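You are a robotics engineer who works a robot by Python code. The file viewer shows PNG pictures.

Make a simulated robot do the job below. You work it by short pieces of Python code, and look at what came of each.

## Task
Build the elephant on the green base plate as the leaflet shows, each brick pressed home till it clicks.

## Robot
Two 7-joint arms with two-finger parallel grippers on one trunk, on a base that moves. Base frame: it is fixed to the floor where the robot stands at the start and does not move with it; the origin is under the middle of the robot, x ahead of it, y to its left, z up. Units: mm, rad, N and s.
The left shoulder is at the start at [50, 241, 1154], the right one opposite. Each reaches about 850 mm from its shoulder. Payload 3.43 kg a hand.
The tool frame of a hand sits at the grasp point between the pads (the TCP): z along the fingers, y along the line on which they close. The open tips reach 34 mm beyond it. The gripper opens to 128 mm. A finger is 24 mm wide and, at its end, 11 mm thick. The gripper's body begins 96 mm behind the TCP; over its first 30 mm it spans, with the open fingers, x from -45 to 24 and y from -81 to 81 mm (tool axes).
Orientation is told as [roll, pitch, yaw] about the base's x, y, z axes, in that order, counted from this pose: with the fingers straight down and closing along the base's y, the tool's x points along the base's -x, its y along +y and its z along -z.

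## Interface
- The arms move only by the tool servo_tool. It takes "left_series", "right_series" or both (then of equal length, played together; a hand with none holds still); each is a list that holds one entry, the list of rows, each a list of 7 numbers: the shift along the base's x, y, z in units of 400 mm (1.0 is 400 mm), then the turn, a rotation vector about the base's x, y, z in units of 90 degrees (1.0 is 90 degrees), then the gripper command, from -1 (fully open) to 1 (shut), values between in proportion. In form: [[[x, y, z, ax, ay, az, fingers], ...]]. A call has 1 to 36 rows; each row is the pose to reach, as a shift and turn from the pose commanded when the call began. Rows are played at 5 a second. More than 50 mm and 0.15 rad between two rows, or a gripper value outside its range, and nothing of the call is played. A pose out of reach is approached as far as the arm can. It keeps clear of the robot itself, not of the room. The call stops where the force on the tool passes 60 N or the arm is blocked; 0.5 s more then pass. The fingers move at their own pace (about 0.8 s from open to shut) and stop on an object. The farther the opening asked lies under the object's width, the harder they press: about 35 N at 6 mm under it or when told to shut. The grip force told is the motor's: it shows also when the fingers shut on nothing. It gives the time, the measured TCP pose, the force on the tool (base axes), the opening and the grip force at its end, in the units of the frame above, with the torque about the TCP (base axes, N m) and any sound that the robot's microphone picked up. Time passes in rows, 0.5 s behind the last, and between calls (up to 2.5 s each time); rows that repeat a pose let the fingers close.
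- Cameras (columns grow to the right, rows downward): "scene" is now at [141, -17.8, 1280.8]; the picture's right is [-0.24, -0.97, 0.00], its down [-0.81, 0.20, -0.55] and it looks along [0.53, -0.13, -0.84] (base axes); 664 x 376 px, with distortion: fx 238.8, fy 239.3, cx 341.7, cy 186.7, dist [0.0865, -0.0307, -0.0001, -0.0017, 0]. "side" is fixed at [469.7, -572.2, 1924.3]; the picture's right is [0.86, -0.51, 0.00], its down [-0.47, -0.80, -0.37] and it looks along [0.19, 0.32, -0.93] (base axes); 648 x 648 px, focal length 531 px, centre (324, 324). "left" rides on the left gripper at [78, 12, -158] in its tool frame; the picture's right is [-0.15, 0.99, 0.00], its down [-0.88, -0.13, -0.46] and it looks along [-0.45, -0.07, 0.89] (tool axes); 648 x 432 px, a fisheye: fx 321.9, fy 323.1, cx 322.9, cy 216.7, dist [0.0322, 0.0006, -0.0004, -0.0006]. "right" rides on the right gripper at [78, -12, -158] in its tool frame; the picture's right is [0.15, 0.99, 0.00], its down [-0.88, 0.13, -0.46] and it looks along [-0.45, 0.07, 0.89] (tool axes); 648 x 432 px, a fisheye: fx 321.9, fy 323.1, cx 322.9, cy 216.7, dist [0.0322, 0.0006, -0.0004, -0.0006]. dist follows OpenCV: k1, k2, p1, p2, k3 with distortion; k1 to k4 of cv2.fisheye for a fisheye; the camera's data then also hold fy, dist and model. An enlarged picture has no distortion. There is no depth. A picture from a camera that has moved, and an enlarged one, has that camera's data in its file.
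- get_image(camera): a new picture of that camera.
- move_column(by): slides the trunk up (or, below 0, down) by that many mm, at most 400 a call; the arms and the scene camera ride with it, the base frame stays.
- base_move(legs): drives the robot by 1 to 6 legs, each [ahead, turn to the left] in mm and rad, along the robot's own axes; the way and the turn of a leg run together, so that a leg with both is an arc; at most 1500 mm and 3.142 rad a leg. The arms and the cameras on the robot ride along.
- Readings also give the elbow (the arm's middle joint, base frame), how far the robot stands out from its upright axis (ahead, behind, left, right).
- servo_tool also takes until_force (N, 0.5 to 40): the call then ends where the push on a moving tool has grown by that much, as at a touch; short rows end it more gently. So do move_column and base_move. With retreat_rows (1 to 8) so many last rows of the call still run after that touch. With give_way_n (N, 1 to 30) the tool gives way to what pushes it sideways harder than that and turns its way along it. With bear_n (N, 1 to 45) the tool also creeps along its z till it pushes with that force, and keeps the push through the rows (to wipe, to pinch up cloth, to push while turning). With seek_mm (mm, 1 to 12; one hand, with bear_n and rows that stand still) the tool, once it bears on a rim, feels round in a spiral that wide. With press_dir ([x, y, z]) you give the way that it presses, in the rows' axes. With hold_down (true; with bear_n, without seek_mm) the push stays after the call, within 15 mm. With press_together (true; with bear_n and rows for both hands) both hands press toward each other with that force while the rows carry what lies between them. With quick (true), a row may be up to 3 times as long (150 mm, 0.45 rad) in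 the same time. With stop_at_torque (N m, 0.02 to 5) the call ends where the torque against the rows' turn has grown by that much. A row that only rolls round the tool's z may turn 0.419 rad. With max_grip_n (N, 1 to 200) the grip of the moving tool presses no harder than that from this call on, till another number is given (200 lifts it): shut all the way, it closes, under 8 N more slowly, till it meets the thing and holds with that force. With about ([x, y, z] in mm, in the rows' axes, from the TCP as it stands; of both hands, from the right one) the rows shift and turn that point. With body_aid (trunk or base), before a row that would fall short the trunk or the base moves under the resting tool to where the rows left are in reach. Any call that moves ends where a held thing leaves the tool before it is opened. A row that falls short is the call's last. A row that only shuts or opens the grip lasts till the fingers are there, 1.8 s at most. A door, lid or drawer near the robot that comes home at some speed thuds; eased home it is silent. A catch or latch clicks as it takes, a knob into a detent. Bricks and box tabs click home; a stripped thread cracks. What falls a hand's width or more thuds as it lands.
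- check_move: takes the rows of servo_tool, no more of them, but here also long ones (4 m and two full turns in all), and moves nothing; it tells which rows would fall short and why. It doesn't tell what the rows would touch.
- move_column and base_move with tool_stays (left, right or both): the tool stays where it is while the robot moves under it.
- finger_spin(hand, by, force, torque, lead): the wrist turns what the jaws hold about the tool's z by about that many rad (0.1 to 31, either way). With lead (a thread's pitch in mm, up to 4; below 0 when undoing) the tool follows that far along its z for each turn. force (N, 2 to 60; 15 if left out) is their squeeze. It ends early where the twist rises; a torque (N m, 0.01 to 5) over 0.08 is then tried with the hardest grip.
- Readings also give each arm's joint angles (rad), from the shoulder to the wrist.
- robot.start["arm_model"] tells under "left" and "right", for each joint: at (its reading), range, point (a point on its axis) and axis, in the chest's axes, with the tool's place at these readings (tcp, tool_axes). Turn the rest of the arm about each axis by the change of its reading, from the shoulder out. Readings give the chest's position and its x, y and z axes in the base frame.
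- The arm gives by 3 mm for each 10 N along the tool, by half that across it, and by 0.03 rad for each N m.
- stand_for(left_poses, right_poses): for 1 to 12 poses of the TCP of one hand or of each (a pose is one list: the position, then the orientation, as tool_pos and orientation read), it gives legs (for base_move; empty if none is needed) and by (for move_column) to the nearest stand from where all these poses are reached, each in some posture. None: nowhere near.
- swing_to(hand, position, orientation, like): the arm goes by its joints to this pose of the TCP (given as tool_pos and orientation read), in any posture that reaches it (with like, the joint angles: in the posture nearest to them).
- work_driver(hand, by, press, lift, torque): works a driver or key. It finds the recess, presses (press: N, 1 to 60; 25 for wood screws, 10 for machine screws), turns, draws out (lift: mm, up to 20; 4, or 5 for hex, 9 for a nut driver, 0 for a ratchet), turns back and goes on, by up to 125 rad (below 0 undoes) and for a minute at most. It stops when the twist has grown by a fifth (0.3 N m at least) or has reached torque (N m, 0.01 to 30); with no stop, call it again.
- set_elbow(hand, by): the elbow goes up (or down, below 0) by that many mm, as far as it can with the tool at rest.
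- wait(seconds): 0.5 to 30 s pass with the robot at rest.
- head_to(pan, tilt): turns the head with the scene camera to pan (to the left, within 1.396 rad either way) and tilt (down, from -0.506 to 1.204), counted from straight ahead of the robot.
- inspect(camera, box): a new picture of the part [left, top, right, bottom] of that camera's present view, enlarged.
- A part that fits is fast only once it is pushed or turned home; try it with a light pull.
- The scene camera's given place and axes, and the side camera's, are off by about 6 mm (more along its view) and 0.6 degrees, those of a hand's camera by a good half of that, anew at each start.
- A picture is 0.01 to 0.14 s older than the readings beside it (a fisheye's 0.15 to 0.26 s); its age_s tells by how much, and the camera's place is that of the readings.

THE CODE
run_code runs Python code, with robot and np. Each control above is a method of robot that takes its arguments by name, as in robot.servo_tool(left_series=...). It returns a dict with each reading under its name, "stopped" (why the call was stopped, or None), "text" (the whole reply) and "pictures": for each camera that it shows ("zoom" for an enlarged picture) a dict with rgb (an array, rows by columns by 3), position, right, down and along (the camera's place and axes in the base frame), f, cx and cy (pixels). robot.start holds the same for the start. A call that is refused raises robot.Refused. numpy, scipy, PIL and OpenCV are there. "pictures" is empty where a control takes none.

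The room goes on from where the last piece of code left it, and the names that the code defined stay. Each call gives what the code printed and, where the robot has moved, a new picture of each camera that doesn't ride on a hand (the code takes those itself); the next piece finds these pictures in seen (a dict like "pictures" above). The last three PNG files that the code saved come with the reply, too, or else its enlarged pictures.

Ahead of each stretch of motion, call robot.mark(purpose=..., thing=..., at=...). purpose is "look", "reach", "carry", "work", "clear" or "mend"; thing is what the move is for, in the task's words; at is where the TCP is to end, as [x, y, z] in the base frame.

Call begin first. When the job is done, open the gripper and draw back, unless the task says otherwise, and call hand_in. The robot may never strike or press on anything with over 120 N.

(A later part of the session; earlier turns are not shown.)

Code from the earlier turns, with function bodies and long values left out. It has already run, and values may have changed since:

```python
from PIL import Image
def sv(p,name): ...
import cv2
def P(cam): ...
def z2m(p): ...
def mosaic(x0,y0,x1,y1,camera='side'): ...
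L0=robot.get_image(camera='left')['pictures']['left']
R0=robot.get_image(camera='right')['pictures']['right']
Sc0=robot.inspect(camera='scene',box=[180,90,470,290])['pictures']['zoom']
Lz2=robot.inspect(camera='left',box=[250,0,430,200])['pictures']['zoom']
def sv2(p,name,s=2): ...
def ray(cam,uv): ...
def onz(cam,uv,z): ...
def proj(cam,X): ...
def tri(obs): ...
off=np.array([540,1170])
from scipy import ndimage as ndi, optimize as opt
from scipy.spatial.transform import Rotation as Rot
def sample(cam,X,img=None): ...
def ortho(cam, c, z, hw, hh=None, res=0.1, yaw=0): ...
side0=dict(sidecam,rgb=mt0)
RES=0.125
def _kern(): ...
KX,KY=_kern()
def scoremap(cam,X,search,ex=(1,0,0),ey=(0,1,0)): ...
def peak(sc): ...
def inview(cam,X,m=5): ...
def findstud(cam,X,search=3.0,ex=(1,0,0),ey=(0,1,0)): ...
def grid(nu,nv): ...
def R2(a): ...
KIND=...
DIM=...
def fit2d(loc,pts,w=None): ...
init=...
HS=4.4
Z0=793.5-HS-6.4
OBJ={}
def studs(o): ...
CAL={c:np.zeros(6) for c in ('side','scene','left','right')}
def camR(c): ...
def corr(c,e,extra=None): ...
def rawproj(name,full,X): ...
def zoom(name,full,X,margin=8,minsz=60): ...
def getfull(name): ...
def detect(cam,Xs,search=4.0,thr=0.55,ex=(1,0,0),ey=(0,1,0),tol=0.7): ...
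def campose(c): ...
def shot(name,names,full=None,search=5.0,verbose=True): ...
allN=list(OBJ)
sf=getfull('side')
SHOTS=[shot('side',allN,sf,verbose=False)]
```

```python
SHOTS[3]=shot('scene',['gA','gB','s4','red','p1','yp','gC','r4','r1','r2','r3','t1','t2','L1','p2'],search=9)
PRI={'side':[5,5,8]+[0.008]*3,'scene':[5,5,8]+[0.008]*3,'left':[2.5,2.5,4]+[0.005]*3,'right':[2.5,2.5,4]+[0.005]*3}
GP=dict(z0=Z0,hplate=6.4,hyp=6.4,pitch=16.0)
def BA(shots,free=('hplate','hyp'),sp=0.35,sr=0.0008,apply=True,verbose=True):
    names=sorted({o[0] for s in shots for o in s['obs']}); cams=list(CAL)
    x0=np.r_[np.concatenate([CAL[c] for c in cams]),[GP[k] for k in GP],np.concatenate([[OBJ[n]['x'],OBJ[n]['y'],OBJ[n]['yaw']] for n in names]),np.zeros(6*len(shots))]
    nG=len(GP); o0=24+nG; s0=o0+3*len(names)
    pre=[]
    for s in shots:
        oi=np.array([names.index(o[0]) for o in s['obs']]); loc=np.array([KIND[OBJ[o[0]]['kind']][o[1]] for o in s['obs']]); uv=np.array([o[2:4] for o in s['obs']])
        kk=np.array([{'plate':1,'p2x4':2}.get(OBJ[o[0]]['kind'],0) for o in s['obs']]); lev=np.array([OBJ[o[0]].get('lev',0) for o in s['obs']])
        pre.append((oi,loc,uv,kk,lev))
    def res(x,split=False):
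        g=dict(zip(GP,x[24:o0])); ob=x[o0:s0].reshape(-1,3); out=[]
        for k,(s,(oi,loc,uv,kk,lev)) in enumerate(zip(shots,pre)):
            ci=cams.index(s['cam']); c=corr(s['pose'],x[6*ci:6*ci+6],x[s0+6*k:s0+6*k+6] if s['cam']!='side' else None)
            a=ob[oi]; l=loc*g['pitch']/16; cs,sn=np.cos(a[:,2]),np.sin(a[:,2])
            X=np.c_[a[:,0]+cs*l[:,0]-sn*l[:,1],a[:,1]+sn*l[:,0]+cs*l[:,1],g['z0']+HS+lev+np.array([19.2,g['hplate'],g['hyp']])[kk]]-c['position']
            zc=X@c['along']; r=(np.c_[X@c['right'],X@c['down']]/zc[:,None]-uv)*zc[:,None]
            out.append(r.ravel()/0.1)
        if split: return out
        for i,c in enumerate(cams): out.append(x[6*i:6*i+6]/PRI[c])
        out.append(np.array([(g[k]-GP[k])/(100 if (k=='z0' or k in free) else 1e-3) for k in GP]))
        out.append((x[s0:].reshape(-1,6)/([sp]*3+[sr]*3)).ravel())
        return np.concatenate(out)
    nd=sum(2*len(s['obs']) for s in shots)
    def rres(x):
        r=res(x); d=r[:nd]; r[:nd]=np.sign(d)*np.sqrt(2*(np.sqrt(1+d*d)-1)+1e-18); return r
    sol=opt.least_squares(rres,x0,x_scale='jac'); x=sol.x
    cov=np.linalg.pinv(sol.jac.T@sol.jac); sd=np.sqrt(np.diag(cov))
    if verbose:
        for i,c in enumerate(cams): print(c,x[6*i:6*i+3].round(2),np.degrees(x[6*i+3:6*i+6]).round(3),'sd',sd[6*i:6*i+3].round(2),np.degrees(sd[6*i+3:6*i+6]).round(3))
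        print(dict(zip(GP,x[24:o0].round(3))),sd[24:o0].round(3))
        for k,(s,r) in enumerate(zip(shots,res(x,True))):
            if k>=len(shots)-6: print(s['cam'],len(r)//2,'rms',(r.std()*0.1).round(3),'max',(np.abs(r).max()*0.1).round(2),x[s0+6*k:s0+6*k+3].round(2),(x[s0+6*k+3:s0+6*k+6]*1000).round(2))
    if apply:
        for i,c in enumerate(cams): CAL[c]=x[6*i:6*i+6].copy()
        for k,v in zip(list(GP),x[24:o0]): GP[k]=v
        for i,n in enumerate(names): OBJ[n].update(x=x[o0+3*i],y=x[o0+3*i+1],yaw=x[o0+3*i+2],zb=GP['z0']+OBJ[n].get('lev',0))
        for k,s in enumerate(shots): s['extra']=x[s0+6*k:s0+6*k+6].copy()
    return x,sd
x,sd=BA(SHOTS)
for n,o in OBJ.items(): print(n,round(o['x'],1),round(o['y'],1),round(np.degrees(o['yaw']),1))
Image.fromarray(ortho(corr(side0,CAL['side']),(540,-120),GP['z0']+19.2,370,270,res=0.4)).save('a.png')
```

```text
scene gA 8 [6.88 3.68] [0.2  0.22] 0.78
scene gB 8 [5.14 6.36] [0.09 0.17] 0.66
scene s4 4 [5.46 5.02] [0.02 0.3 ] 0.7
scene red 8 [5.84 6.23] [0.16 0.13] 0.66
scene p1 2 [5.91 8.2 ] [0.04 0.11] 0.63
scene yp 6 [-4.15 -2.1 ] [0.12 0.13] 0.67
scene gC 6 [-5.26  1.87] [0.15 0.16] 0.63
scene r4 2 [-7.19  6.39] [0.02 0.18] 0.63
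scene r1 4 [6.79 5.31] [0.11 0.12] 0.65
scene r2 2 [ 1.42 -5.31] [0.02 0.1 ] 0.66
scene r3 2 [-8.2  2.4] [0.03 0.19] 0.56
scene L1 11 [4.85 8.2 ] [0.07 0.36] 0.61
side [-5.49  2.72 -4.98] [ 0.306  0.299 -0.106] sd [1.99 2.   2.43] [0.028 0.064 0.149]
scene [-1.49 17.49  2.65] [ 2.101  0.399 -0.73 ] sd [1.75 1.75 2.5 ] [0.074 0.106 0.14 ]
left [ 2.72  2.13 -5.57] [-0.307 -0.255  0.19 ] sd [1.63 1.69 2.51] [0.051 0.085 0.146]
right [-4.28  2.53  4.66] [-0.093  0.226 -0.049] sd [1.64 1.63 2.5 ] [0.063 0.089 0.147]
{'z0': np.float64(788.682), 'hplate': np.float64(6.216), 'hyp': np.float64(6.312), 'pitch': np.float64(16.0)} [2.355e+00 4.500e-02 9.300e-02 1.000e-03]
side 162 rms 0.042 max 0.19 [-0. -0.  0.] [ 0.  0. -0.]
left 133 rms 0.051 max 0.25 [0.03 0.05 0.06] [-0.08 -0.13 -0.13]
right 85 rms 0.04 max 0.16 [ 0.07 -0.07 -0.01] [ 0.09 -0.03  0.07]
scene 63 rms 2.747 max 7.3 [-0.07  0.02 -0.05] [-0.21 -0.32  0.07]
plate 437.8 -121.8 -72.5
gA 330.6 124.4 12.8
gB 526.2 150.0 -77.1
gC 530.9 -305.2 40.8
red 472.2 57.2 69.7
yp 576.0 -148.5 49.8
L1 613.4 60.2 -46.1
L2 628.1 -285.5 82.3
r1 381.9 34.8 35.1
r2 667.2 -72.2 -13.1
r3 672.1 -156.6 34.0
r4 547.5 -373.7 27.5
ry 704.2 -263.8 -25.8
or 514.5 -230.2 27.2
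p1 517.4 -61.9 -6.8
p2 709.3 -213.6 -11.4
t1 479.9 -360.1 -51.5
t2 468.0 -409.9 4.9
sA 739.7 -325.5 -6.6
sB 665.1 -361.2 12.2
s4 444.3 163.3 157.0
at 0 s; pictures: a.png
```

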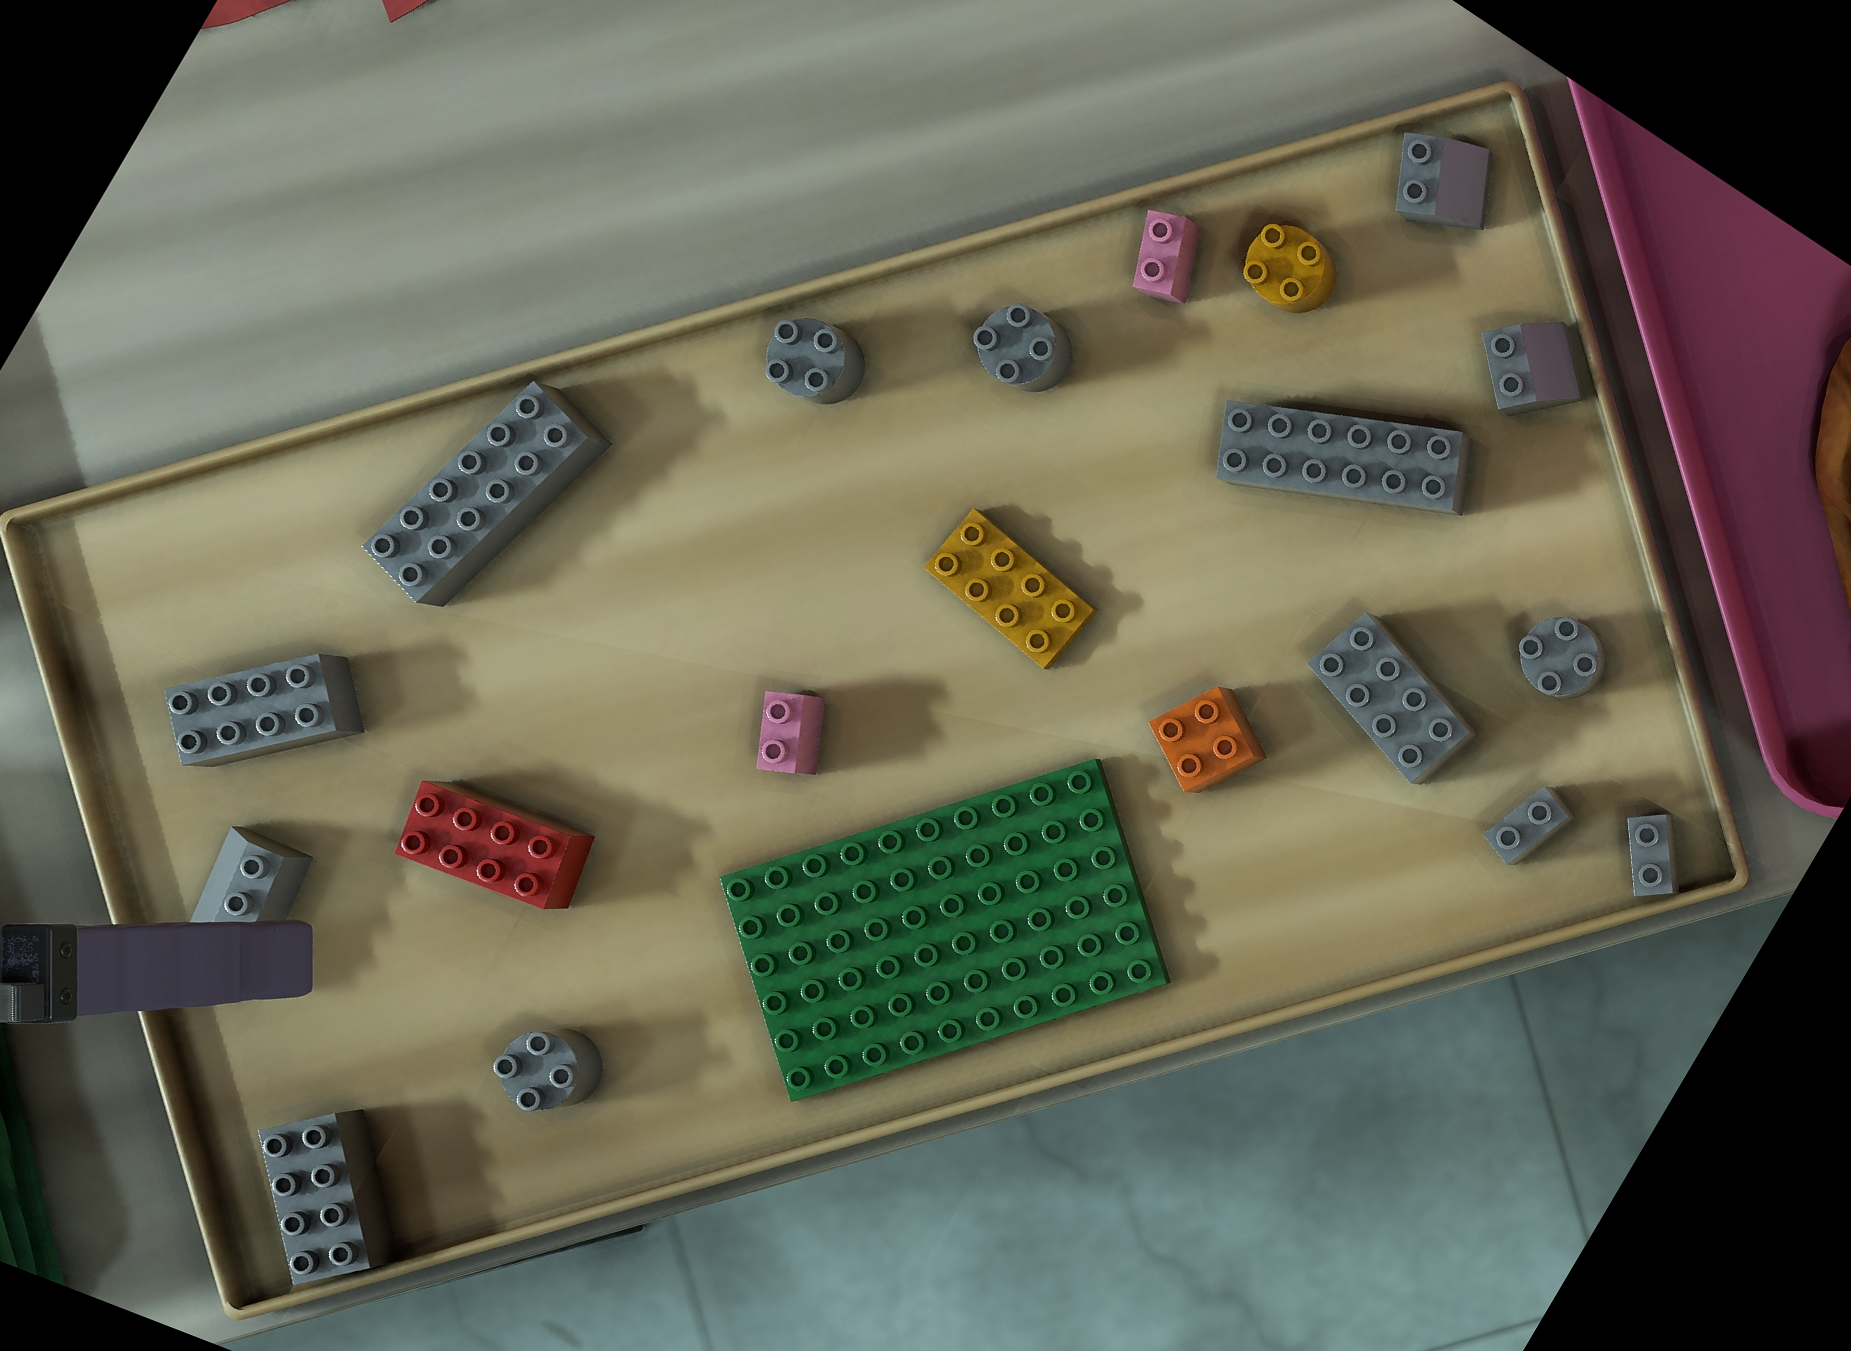

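```python
SHOTS[3]['obs']=[o for o in SHOTS[3]['obs'] if o[0] not in ('yp','gC','r4','r2','r3')]
x,sd=BA(SHOTS)
SHOTS[3]=shot('scene',['plate','gA','gB','s4','red','p1','yp','gC','r4','r1','r2','r3','t1','t2','L1','p2'],search=3,verbose=False)
x,sd=BA(SHOTS)
Lf=[robot.inspect(camera='left',box=b)['pictures']['zoom'] for b in ([165,165,255,255],[390,130,480,220])]
Rf=[robot.inspect(camera='right',box=b)['pictures']['zoom'] for b in ([165,135,255,225],[395,165,485,255])]
Image.fromarray(np.vstack([np.hstack([a['rgb'] for a in Lf]),np.hstack([a['rgb'] for a in Rf])])).save('a.png')
Sf=[robot.inspect(camera='side',box=b)['pictures']['zoom'] for b in ([80,180,188,288],[20,340,128,448])]
Image.fromarray(np.hstack([a['rgb'] for a in Sf])).save('b.png')
Cf=[robot.inspect(camera='scene',box=b)['pictures']['zoom'] for b in ([130,90,240,170],[230,80,340,160],[325,150,435,230],[440,110,550,190])]
Image.fromarray(np.vstack([np.hstack([a['rgb'] for a in Cf[:2]]),np.hstack([a['rgb'] for a in Cf[2:]])])).save('c.png')
```

```text
side [-5.39  1.2  -2.28] [ 0.23   0.246 -0.203] sd [1.98 2.   2.43] [0.026 0.063 0.149]
scene [  1.21   1.24 -12.11] [-0.069  0.634  0.131] sd [1.73 1.69 2.5 ] [0.055 0.102 0.142]
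left [ 3.27  0.34 -3.6 ] [-0.258 -0.185  0.1  ] sd [1.63 1.69 2.51] [0.05  0.085 0.146]
right [-3.88  0.4   7.14] [-0.153  0.294 -0.137] sd [1.64 1.63 2.5 ] [0.066 0.089 0.147]
{'z0': np.float64(785.703), 'hplate': np.float64(6.363), 'hyp': np.float64(6.509), 'pitch': np.float64(16.0)} [2.354e+00 4.200e-02 1.100e-01 1.000e-03]
side 162 rms 0.019 max 0.06 [ 0. -0.  0.] [-0.  0. -0.]
left 133 rms 0.019 max 0.07 [0.   0.06 0.03] [-0.07 -0.11 -0.08]
right 85 rms 0.039 max 0.15 [ 0.04 -0.07 -0.05] [ 0.1  -0.05  0.11]
scene 45 rms 0.031 max 0.1 [-0.02 -0.    0.02] [-0.08  0.03 -0.08]
side [-5.42  1.14 -2.22] [ 0.224  0.243 -0.2  ] sd [1.98 1.99 2.43] [0.025 0.063 0.149]
scene [  1.43   1.21 -12.1 ] [-0.087  0.617  0.153] sd [1.71 1.66 2.49] [0.048 0.098 0.141]
left [ 3.26  0.29 -3.58] [-0.253 -0.185  0.103] sd [1.63 1.68 2.51] [0.049 0.085 0.146]
right [-3.85  0.47  7.14] [-0.135  0.292 -0.139] sd [1.64 1.62 2.5 ] [0.058 0.088 0.147]
{'z0': np.float64(785.658), 'hplate': np.float64(6.36), 'hyp': np.float64(6.455), 'pitch': np.float64(16.0)} [2.352e+00 3.400e-02 5.900e-02 1.000e-03]
side 162 rms 0.019 max 0.06 [-0.  0. -0.] [-0.  0.  0.]
left 133 rms 0.022 max 0.07 [0.   0.06 0.03] [-0.07 -0.1  -0.08]
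right 85 rms 0.039 max 0.16 [ 0.04 -0.07 -0.04] [ 0.1  -0.05  0.11]
scene 125 rms 0.033 max 0.14 [-0.02 -0.    0.02] [-0.07  0.03 -0.08]
at 0 s; pictures: a.png, b.png, c.png
```

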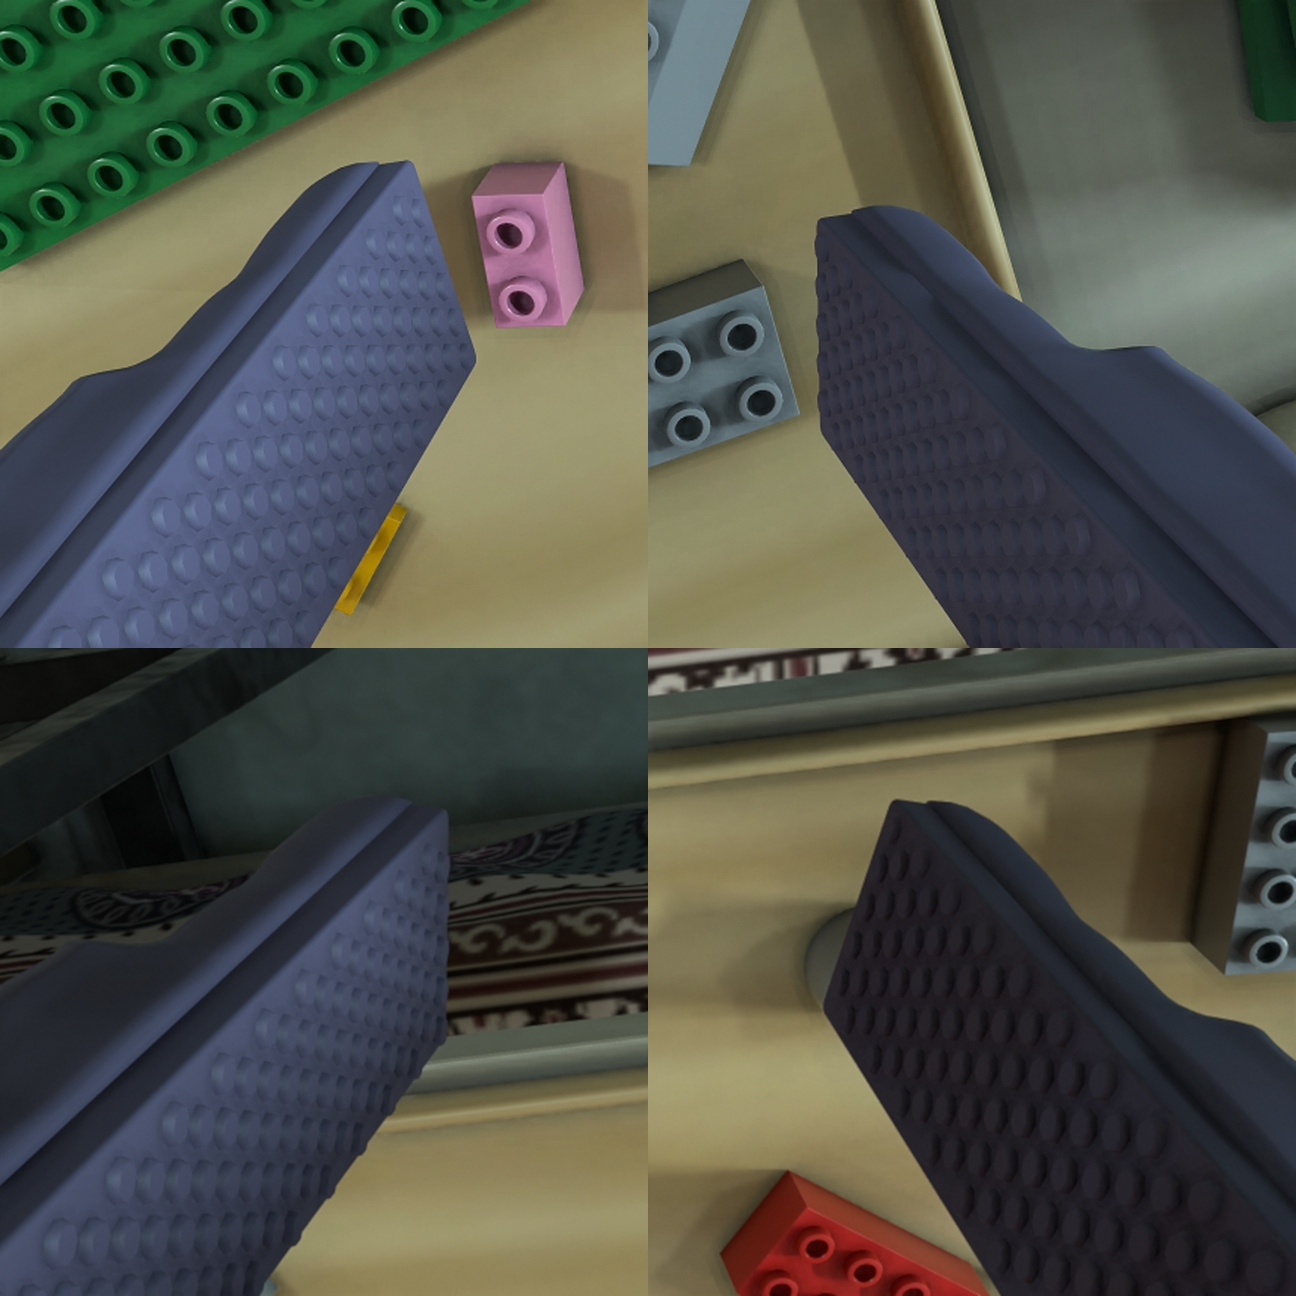

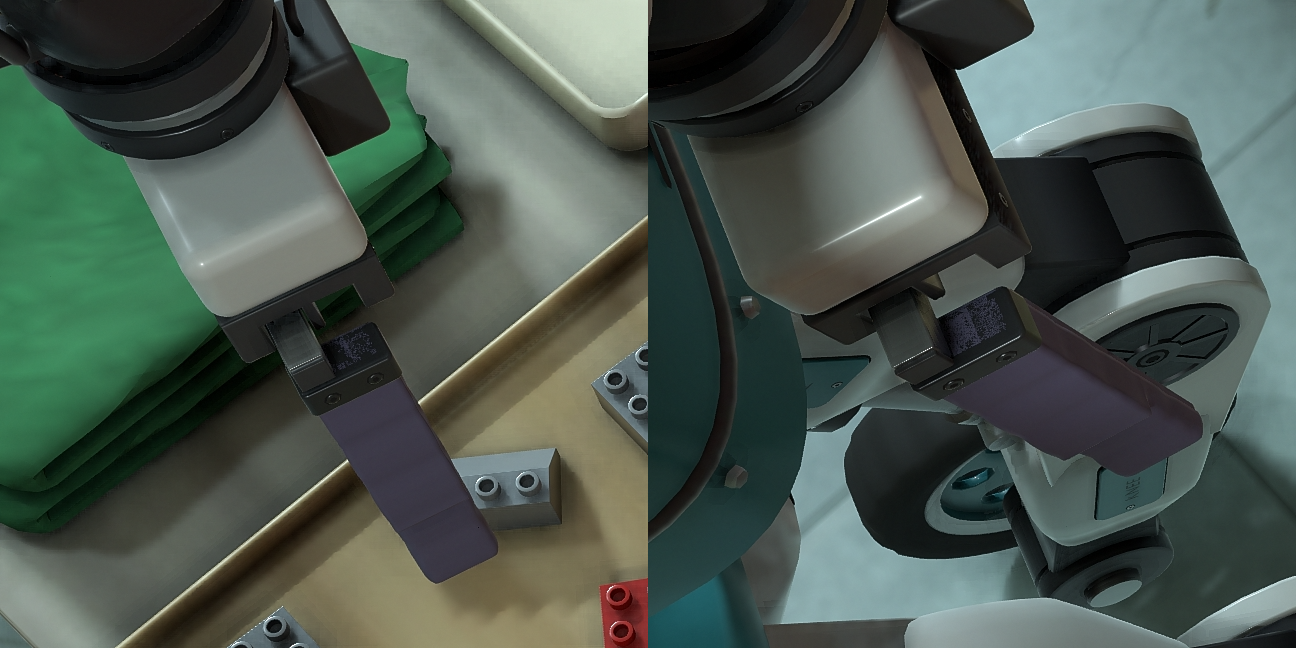

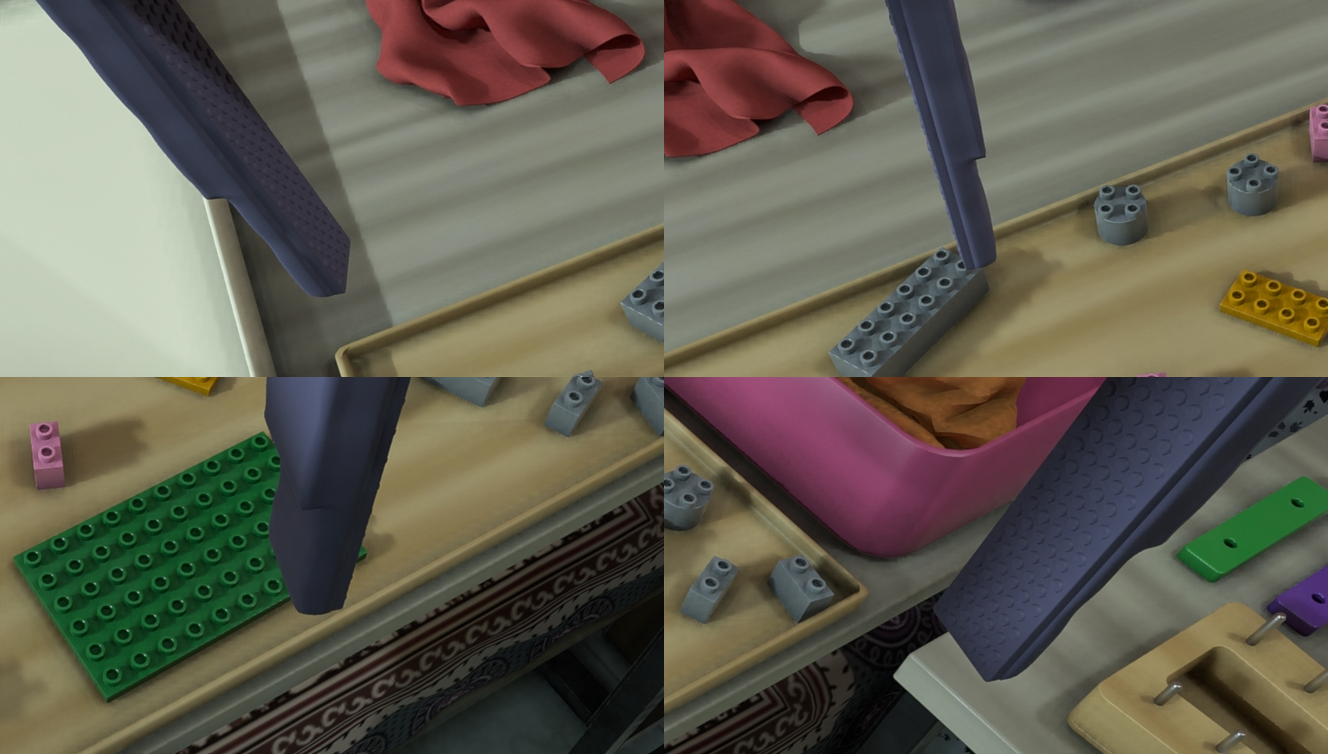

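```python
def tool_from_cam(name,c):
    # nominal mount
    s=1 if name=='left' else -1
    return None
st=robot.start
TM={}
for name,tcp,c in (('left',st['arm_model']['left'],L0),('right',st['arm_model']['right'],R0)):
    Rt=np.array(tcp['tool_axes']).T; pt=np.array(tcp['tcp'])+[0,0,1154]
    print(name,(Rt.T@(c['position']-pt)).round(2),(Rt.T@camR(c)).T.round(4))
px={'left':[(Lf[0],(413,161),(1,-1)),(Lf[0],(476,358),(-1,-1)),(Lf[1],(170,218),(1,1)),(Lf[1],(173,430),(-1,1))],
    'right':[(Rf[0],(448,162),(1,-1)),(Rf[0],(447,395),(-1,-1)),(Rf[1],(243,152),(1,1)),(Rf[1],(176,362),(-1,1))]}
for name in px:
    tcp=st['arm_model'][name]; Rt=np.array(tcp['tool_axes']).T; pt=np.array(tcp['tcp'])+[0,0,1154]
    def rr(x):
        return np.concatenate([proj(corr(c,CAL[name]),pt+x[:3]+Rt@np.array([sx*x[3],sy*64.2,34]))-uv for c,uv,(sx,sy) in px[name]])
    s=opt.least_squares(rr,[0,0,0,12]); print(name,'tool offset in BA frame',s.x.round(2),s.fun.round(1))
# tray corners
sc0=corr(side0,CAL['side'])
print(tri([(sc0,np.array([40,582])+off),(corr(Lz2,CAL['left']),np.array([872,8])/2),(corr(Sc0,CAL['scene']),(150,364))]))
print(tri([(sc0,np.array([674,67])+off),(corr(Cf[0],CAL['scene']),(341,350))]))
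print(tri([(sc0,np.array([1184,1735])+off),(corr(Cf[3],CAL['scene']),(864-664,593-377))]))
```

```text
left [  78.12   12.24 -158.14] [[-0.1491  0.9888 -0.0019]
 [-0.8804 -0.1336 -0.4551]
 [-0.4503 -0.0662  0.8904]]
right [  77.53  -10.91 -158.09] [[ 0.1472  0.9891 -0.0015]
 [-0.881   0.1304 -0.4548]
 [-0.4497  0.0683  0.8906]]
left tool offset in BA frame [-2.96  0.86  2.2  11.45] [-0.8 -0.3  0.8  0.6 -0.4  0.5  0.4 -0.8]
right tool offset in BA frame [-2.54  0.79  2.53 11.73] [ 0.6  1.8 -0.7 -1.1  1.8 -1.4 -1.8  0.6]
(array([282.44704902, 164.20062231, 793.29998834]), [0.5, 0.2, 0.5])
(array([601.15343879, 255.12992192, 796.42844674]), [0.8, 0.8])
(array([ 458.18569426, -444.21579847,  793.36749247]), [0.5, 0.5])
at 0 s; pictures: none, as the robot has not moved
```

```python
import inspect as _insp
FING=[]
for name in px:
    tcp=st['arm_model'][name]; Rt=np.array(tcp['tool_axes']).T; pt=np.array(tcp['tcp'])+[0,0,1154]
    for c,uv,(sx,sy) in px[name]:
        FING.append((name,campose(c),np.array([(uv[0]-c['cx'])/c['f'],(uv[1]-c['cy'])/c['f']]),pt+Rt@np.array([sx*11.6,sy*64.2,34])))
def BA(shots,free=(),sp=0.5,sr=0.001,apply=True,verbose=True):
    names=sorted({o[0] for s in shots for o in s['obs']}); cams=list(CAL)
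    x0=np.r_[np.concatenate([CAL[c] for c in cams]),[GP[k] for k in GP],np.concatenate([[OBJ[n]['x'],OBJ[n]['y'],OBJ[n]['yaw']] for n in names]),np.zeros(6*len(shots))]
    nG=len(GP); o0=24+nG; s0=o0+3*len(names)
    pre=[]
    for s in shots:
        oi=np.array([names.index(o[0]) for o in s['obs']]); loc=np.array([KIND[OBJ[o[0]]['kind']][o[1]] for o in s['obs']]); uv=np.array([o[2:4] for o in s['obs']])
        kk=np.array([{'plate':1,'p2x4':2}.get(OBJ[o[0]]['kind'],0) for o in s['obs']]); lev=np.array([OBJ[o[0]].get('lev',0) for o in s['obs']])
        pre.append((oi,loc,uv,kk,lev))
    def res(x,split=False):
        g=dict(zip(GP,x[24:o0])); ob=x[o0:s0].reshape(-1,3); out=[]
        for k,(s,(oi,loc,uv,kk,lev)) in enumerate(zip(shots,pre)):
            ci=cams.index(s['cam']); c=corr(s['pose'],x[6*ci:6*ci+6],x[s0+6*k:s0+6*k+6] if s['cam']!='side' else None)
            a=ob[oi]; l=loc*g['pitch']/16; cs,sn=np.cos(a[:,2]),np.sin(a[:,2])
            X=np.c_[a[:,0]+cs*l[:,0]-sn*l[:,1],a[:,1]+sn*l[:,0]+cs*l[:,1],g['z0']+HS+lev+np.array([19.2,g['hplate'],g['hyp']])[kk]]-c['position']
            zc=X@c['along']; r=(np.c_[X@c['right'],X@c['down']]/zc[:,None]-uv)*zc[:,None]
            out.append(r.ravel()/0.1)
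        if split: return out
        for name,pose,uv,X in FING:
            ci=cams.index(name); c=corr(pose,x[6*ci:6*ci+6]); Y=X-c['position']; zc=Y@c['along']
            out.append((np.array([Y@c['right'],Y@c['down']])/zc-uv)*zc/0.8)
        for i,c in enumerate(cams): out.append(x[6*i:6*i+6]/PRI[c])
        out.append(np.array([(g[k]-GP[k])/(100 if (k=='z0' or k in free) else 1e-3) for k in GP]))
        out.append((x[s0:].reshape(-1,6)/([sp]*3+[sr]*3)).ravel())
        return np.concatenate(out)
    nd=sum(2*len(s['obs']) for s in shots)
    def rres(x):
        r=res(x); d=r[:nd]; r[:nd]=d*np.sqrt(2/(np.sqrt(1+d*d)+1)); return r
    sol=opt.least_squares(rres,x0,x_scale='jac'); x=sol.x
    cov=np.linalg.pinv(sol.jac.T@sol.jac); sd=np.sqrt(np.diag(cov))
    if verbose:
        for i,c in enumerate(cams): print(c,x[6*i:6*i+3].round(2),np.degrees(x[6*i+3:6*i+6]).round(3),'sd',sd[6*i:6*i+3].round(2),np.degrees(sd[6*i+3:6*i+6]).round(3))
        print('z0',x[24].round(2),sd[24].round(2))
        for k,(s,r) in enumerate(zip(shots,res(x,True))):
            if k>=len(shots)-8: print(s['cam'],len(r)//2,'rms',(r.std()*0.1).round(3),'max',(np.abs(r).max()*0.1).round(2),x[s0+6*k:s0+6*k+3].round(2),(x[s0+6*k+3:s0+6*k+6]*1000).round(2))
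    if apply:
        for i,c in enumerate(cams): CAL[c]=x[6*i:6*i+6].copy()
        for k,v in zip(list(GP),x[24:o0]): GP[k]=v
        for i,n in enumerate(names): OBJ[n].update(x=x[o0+3*i],y=x[o0+3*i+1],yaw=x[o0+3*i+2],zb=GP['z0']+OBJ[n].get('lev',0))
        for k,s in enumerate(shots): s['extra']=x[s0+6*k:s0+6*k+6].copy()
    return x,sd
GP.update(hplate=6.4,hyp=6.4)
x,sd=BA(SHOTS)
a=robot.inspect(camera='side',box=[0,280,368,648])['pictures']['zoom']; sv2(a,'a.png')
b=robot.inspect(camera='right',box=[0,0,648,260])['pictures']['zoom']; sv2(b,'b.png')
c=robot.inspect(camera='scene',box=[300,20,664,320])['pictures']['zoom']; sv2(c,'c.png')
ZA,ZB,ZC=a,b,c
poses=[[OBJ[n]['x'],OBJ[n]['y'],822,0,0,np.radians(p)] for n,p in (('sA',-96.6),('ry',-115.8),('gA',-167),('gB',-167),('L1',-46),('t2',-85),('s4',-113),('plate',-72.5))]
print(robot.stand_for(right_poses=poses))
```

```text
side [-3.11  1.34 -0.17] [ 0.213  0.259 -0.167] sd [1.01 0.99 0.92] [0.023 0.047 0.107]
scene [ 1.45  0.1  -8.86] [-0.093  0.631  0.181] sd [0.82 0.72 1.01] [0.059 0.085 0.111]
left [ 2.84  1.92 -0.44] [-0.249 -0.194  0.131] sd [0.41 0.42 0.9 ] [0.058 0.072 0.111]
right [-4.89  1.61 10.06] [-0.116  0.272 -0.108] sd [0.47 0.43 0.88] [0.065 0.081 0.11 ]
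z0 783.49 0.86
side 162 rms 0.019 max 0.06 [-0. -0. -0.] [ 0. -0. -0.]
left 133 rms 0.021 max 0.07 [-0.1   0.09 -0.01] [-0.11  0.   -0.18]
right 85 rms 0.041 max 0.17 [ 0.16 -0.08 -0.01] [ 0.24 -0.1   0.16]
scene 125 rms 0.034 max 0.14 [-0.02 -0.01  0.03] [-0.11  0.05 -0.13]
{'stopped': None, 'text': 'legs: [[0.0, -1.571], [150.0, 0.0], [0.0, 2.618]]\nby: 0.0', 'legs': [[0.0, -1.571], [150.0, 0.0], [0.0, 2.618]], 'by': 0.0, 'pictures': {}}
at 0 s; pictures: scene, side, a.png, b.png, c.png
```

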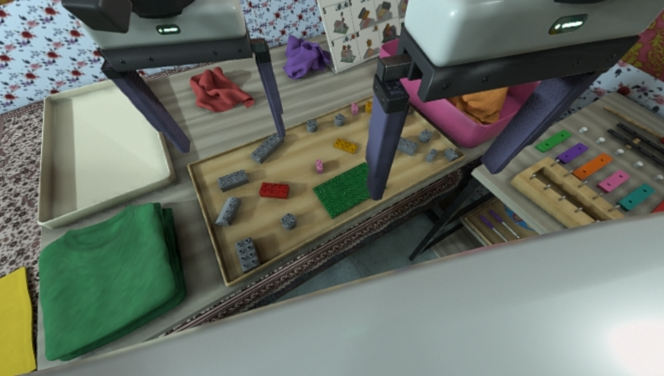

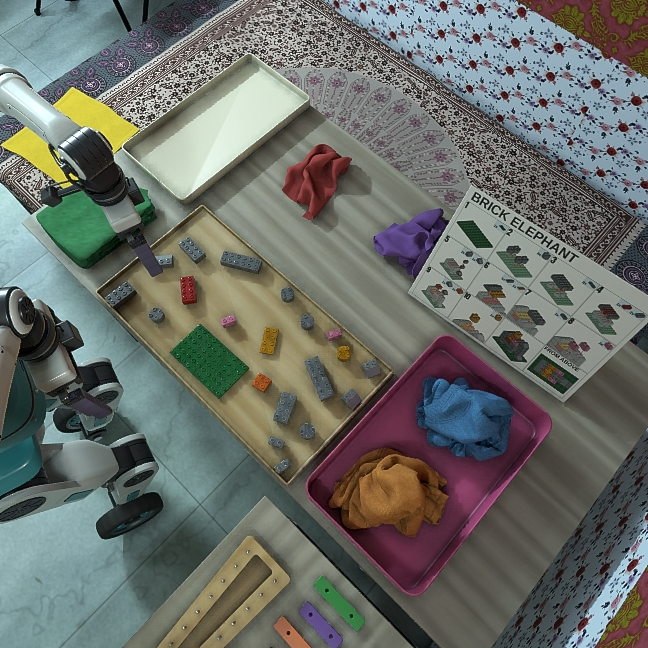

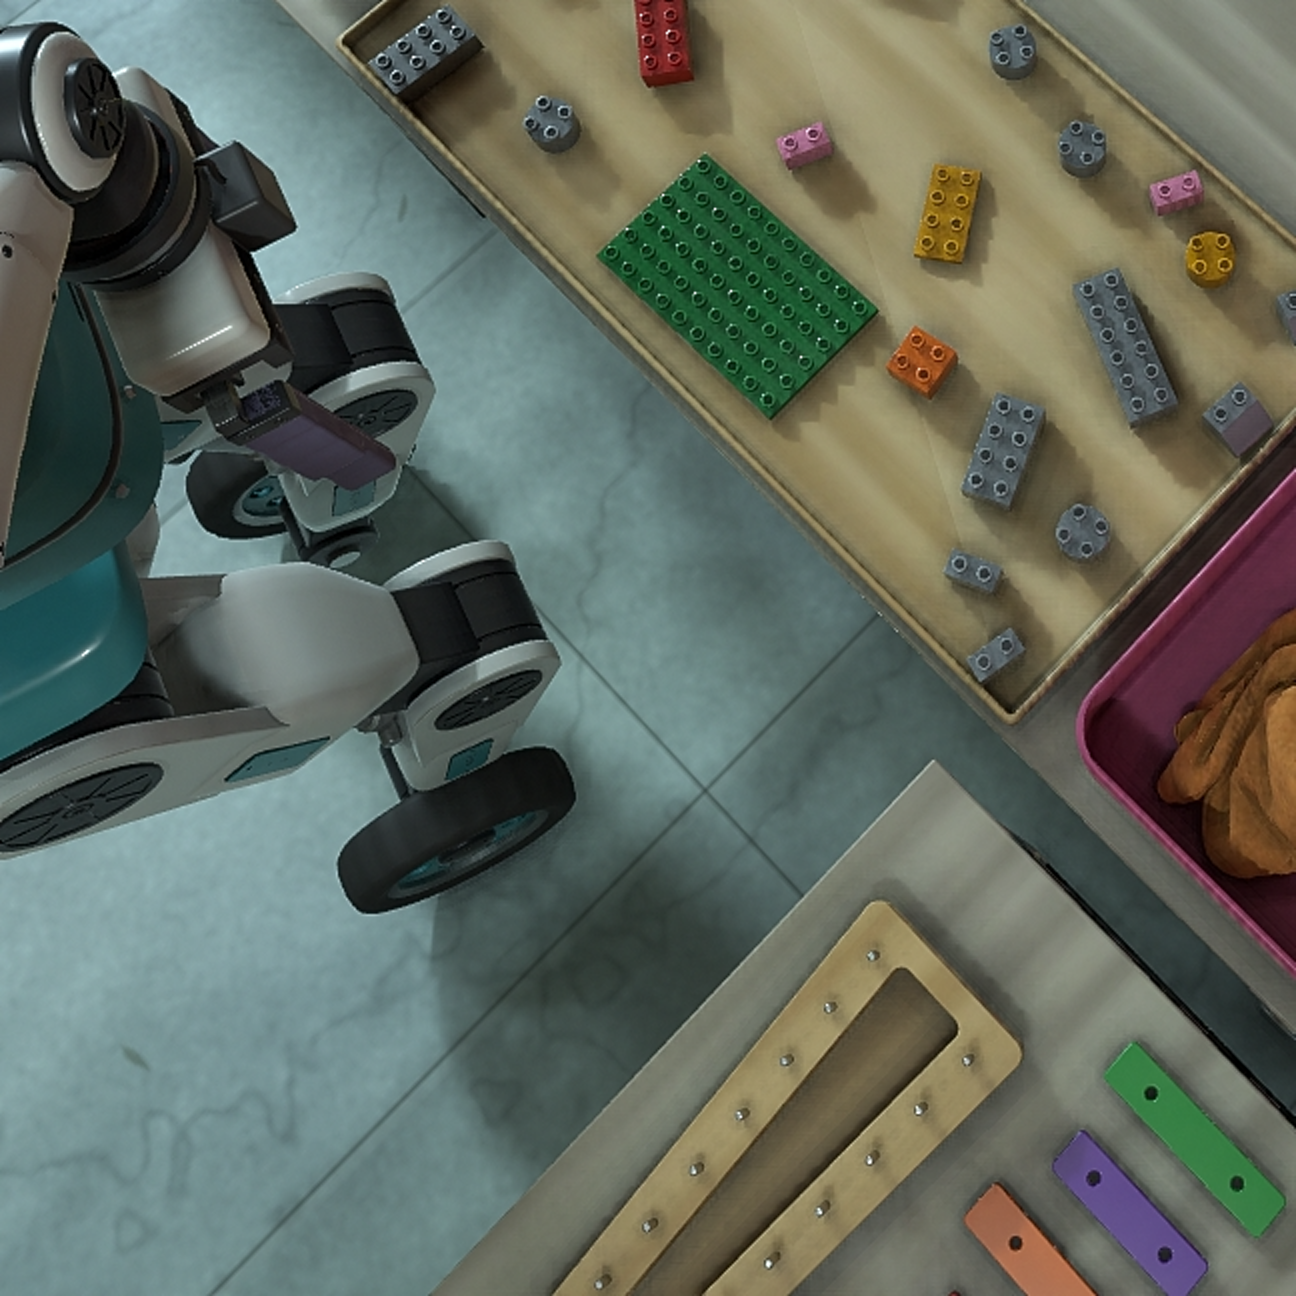

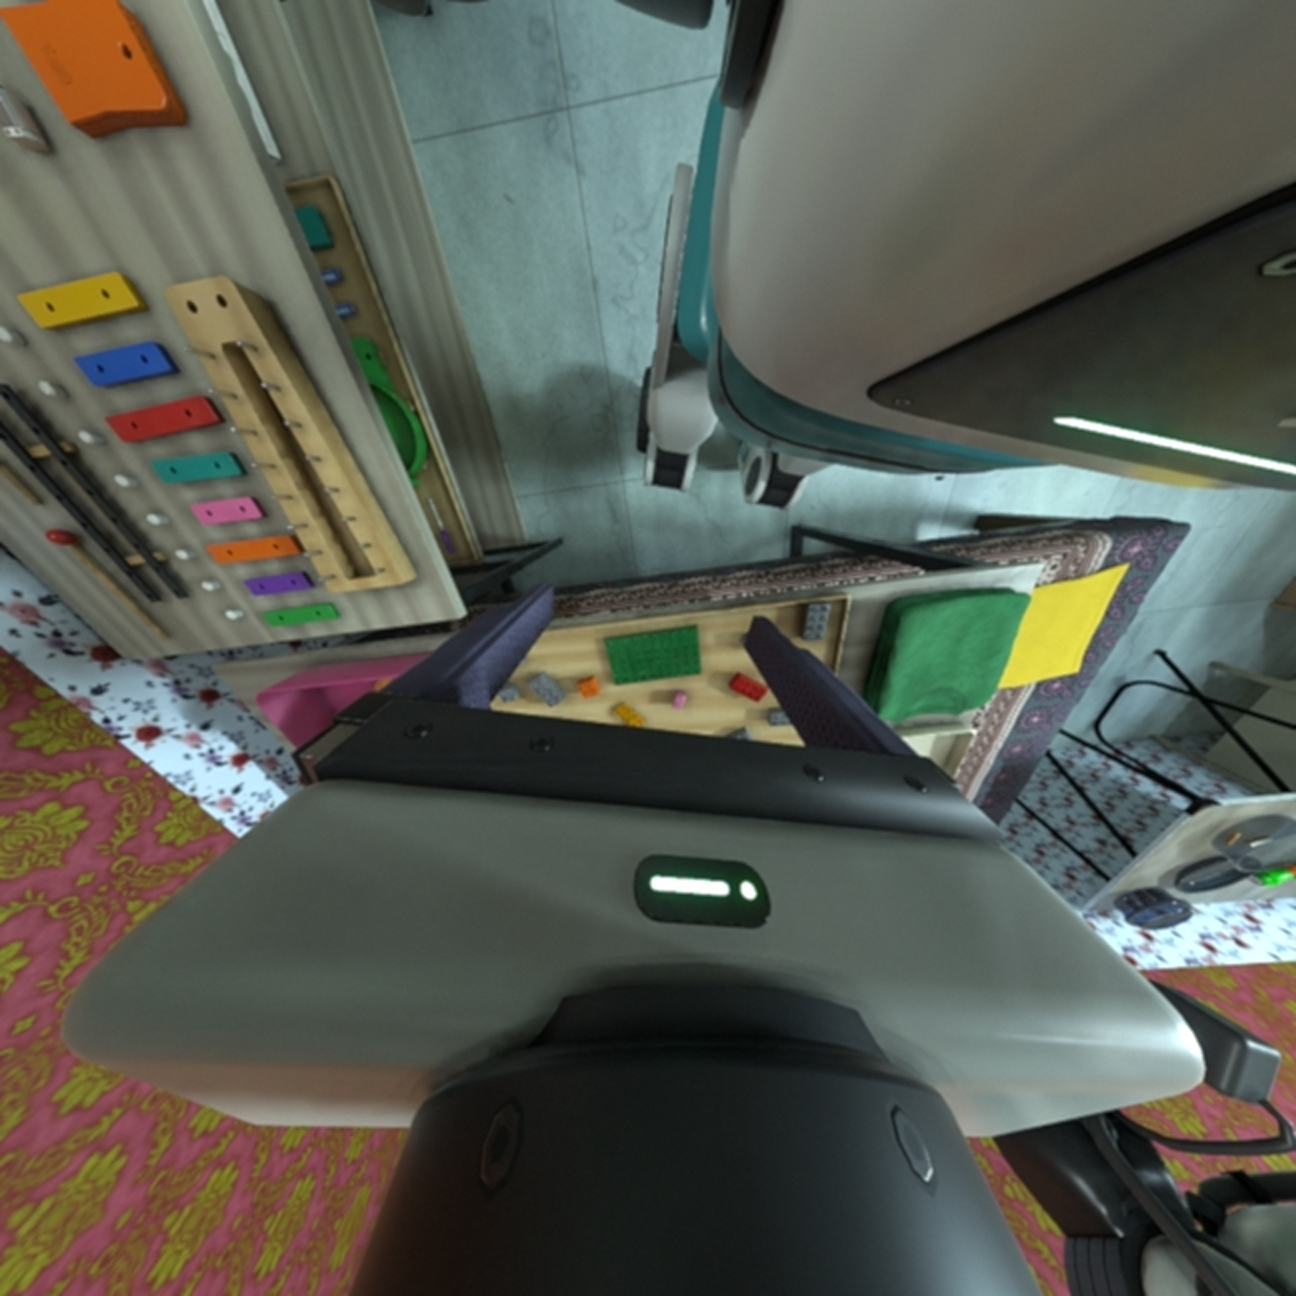

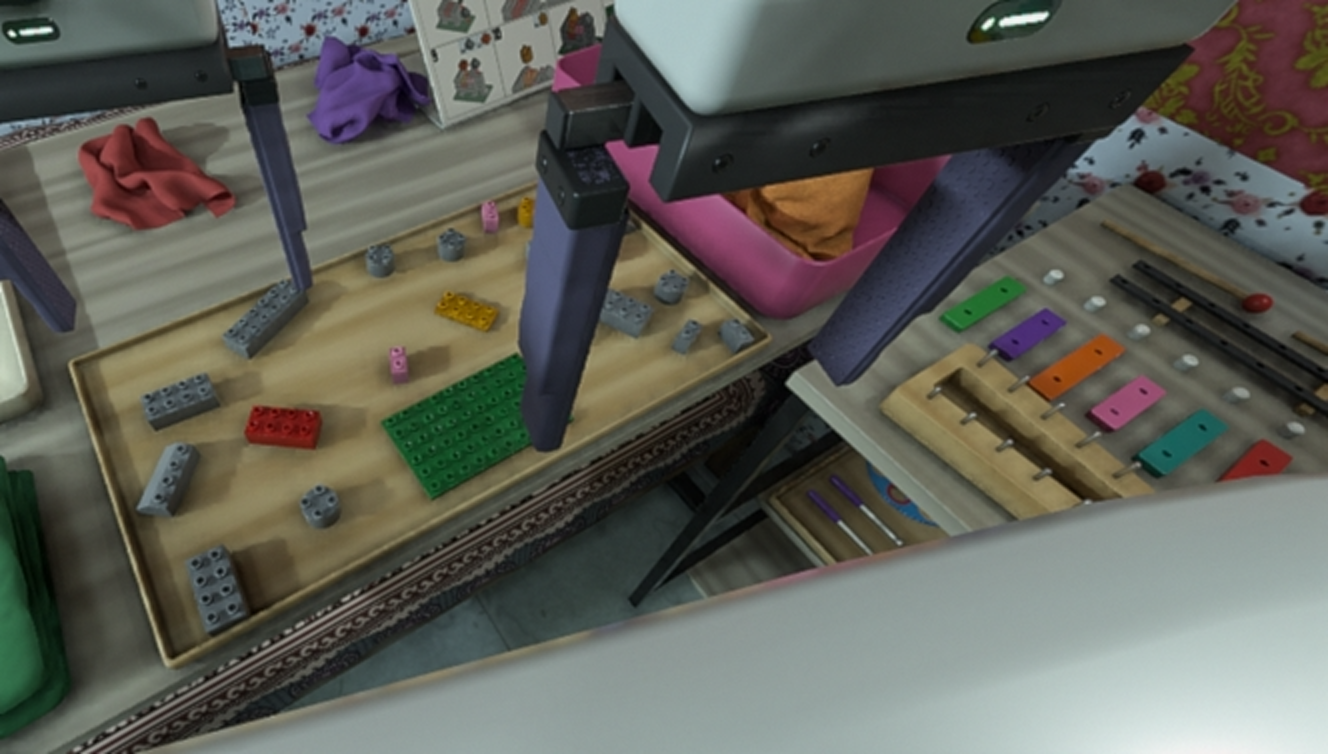

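```python
A_=corr(ZA,CAL['side']);B_=corr(ZB,CAL['right']);C_=corr(ZC,CAL['scene'])
h=lambda *p: np.array(p)/2
print('xylo corner',tri([(A_,h(933,762)),(B_,h(464,616)),(C_,h(793,374))]))
print('xylo foot',onz(C_,h(634,602),0),onz(B_,h(560,541),0))
print('table foot',onz(B_,h(797,527),10),onz(B_,h(795,556),10),onz(A_,h(483,213),10))
print('right knee',tri([(A_,h(545,640)),(B_,h(648,484))]))
print('left knee',tri([(A_,h(420,365)),(B_,h(750,500))]))
print('right wheel',onz(A_,h(572,785),130),onz(A_,h(350,890),130))
print('trunk',onz(A_,h(160,440),800),onz(A_,h(160,440),950))
print('tub rim', tri([(A_,h(1082,735)),(C_,h(812,259))]))
print('leaflet corner', tri([(corr(side0,CAL['side']),np.array([408,293])*6),(C_,h(442,126))]))
print('table edge',onz(A_,h(990,720),778),onz(A_,h(280,3),778))
```

```text
xylo corner (array([ 410.83544698, -441.38473436,  791.09386732]), [1.4, 2.6, 2.1])
xylo foot [ 405.76479941 -479.87792815    0.        ] [ 408.26230513 -482.27525506    0.        ]
table foot [217.94095013 418.20997572  10.        ] [322.61202749 450.91346835  10.        ] [218.41796563 398.64368398  10.        ]
right knee (array([ 172.78098326, -169.74112343,  431.42257961]), [2.6, 2.6])
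left knee (array([169.6311419 ,  90.14670642, 414.69479345]), [5.4, 5.4])
right wheel [  85.12078251 -218.09592216  130.        ] [-121.40289284 -199.47009138  130.        ]
trunk [ 93.27809887 -39.33836654 800.        ] [ 143.06831561 -110.39194877  950.        ]
tub rim (array([ 492.16932626, -477.9694237 ,  862.97392135]), [2.6, 2.6])
leaflet corner (array([ 920.63090032, -206.48297266,  784.65884246]), [1.3, 1.3])
table edge [ 449.46431715 -437.25109901  778.        ] [258.87231129 221.17178227 778.        ]
at 0 s; pictures: none, as the robot has not moved
```

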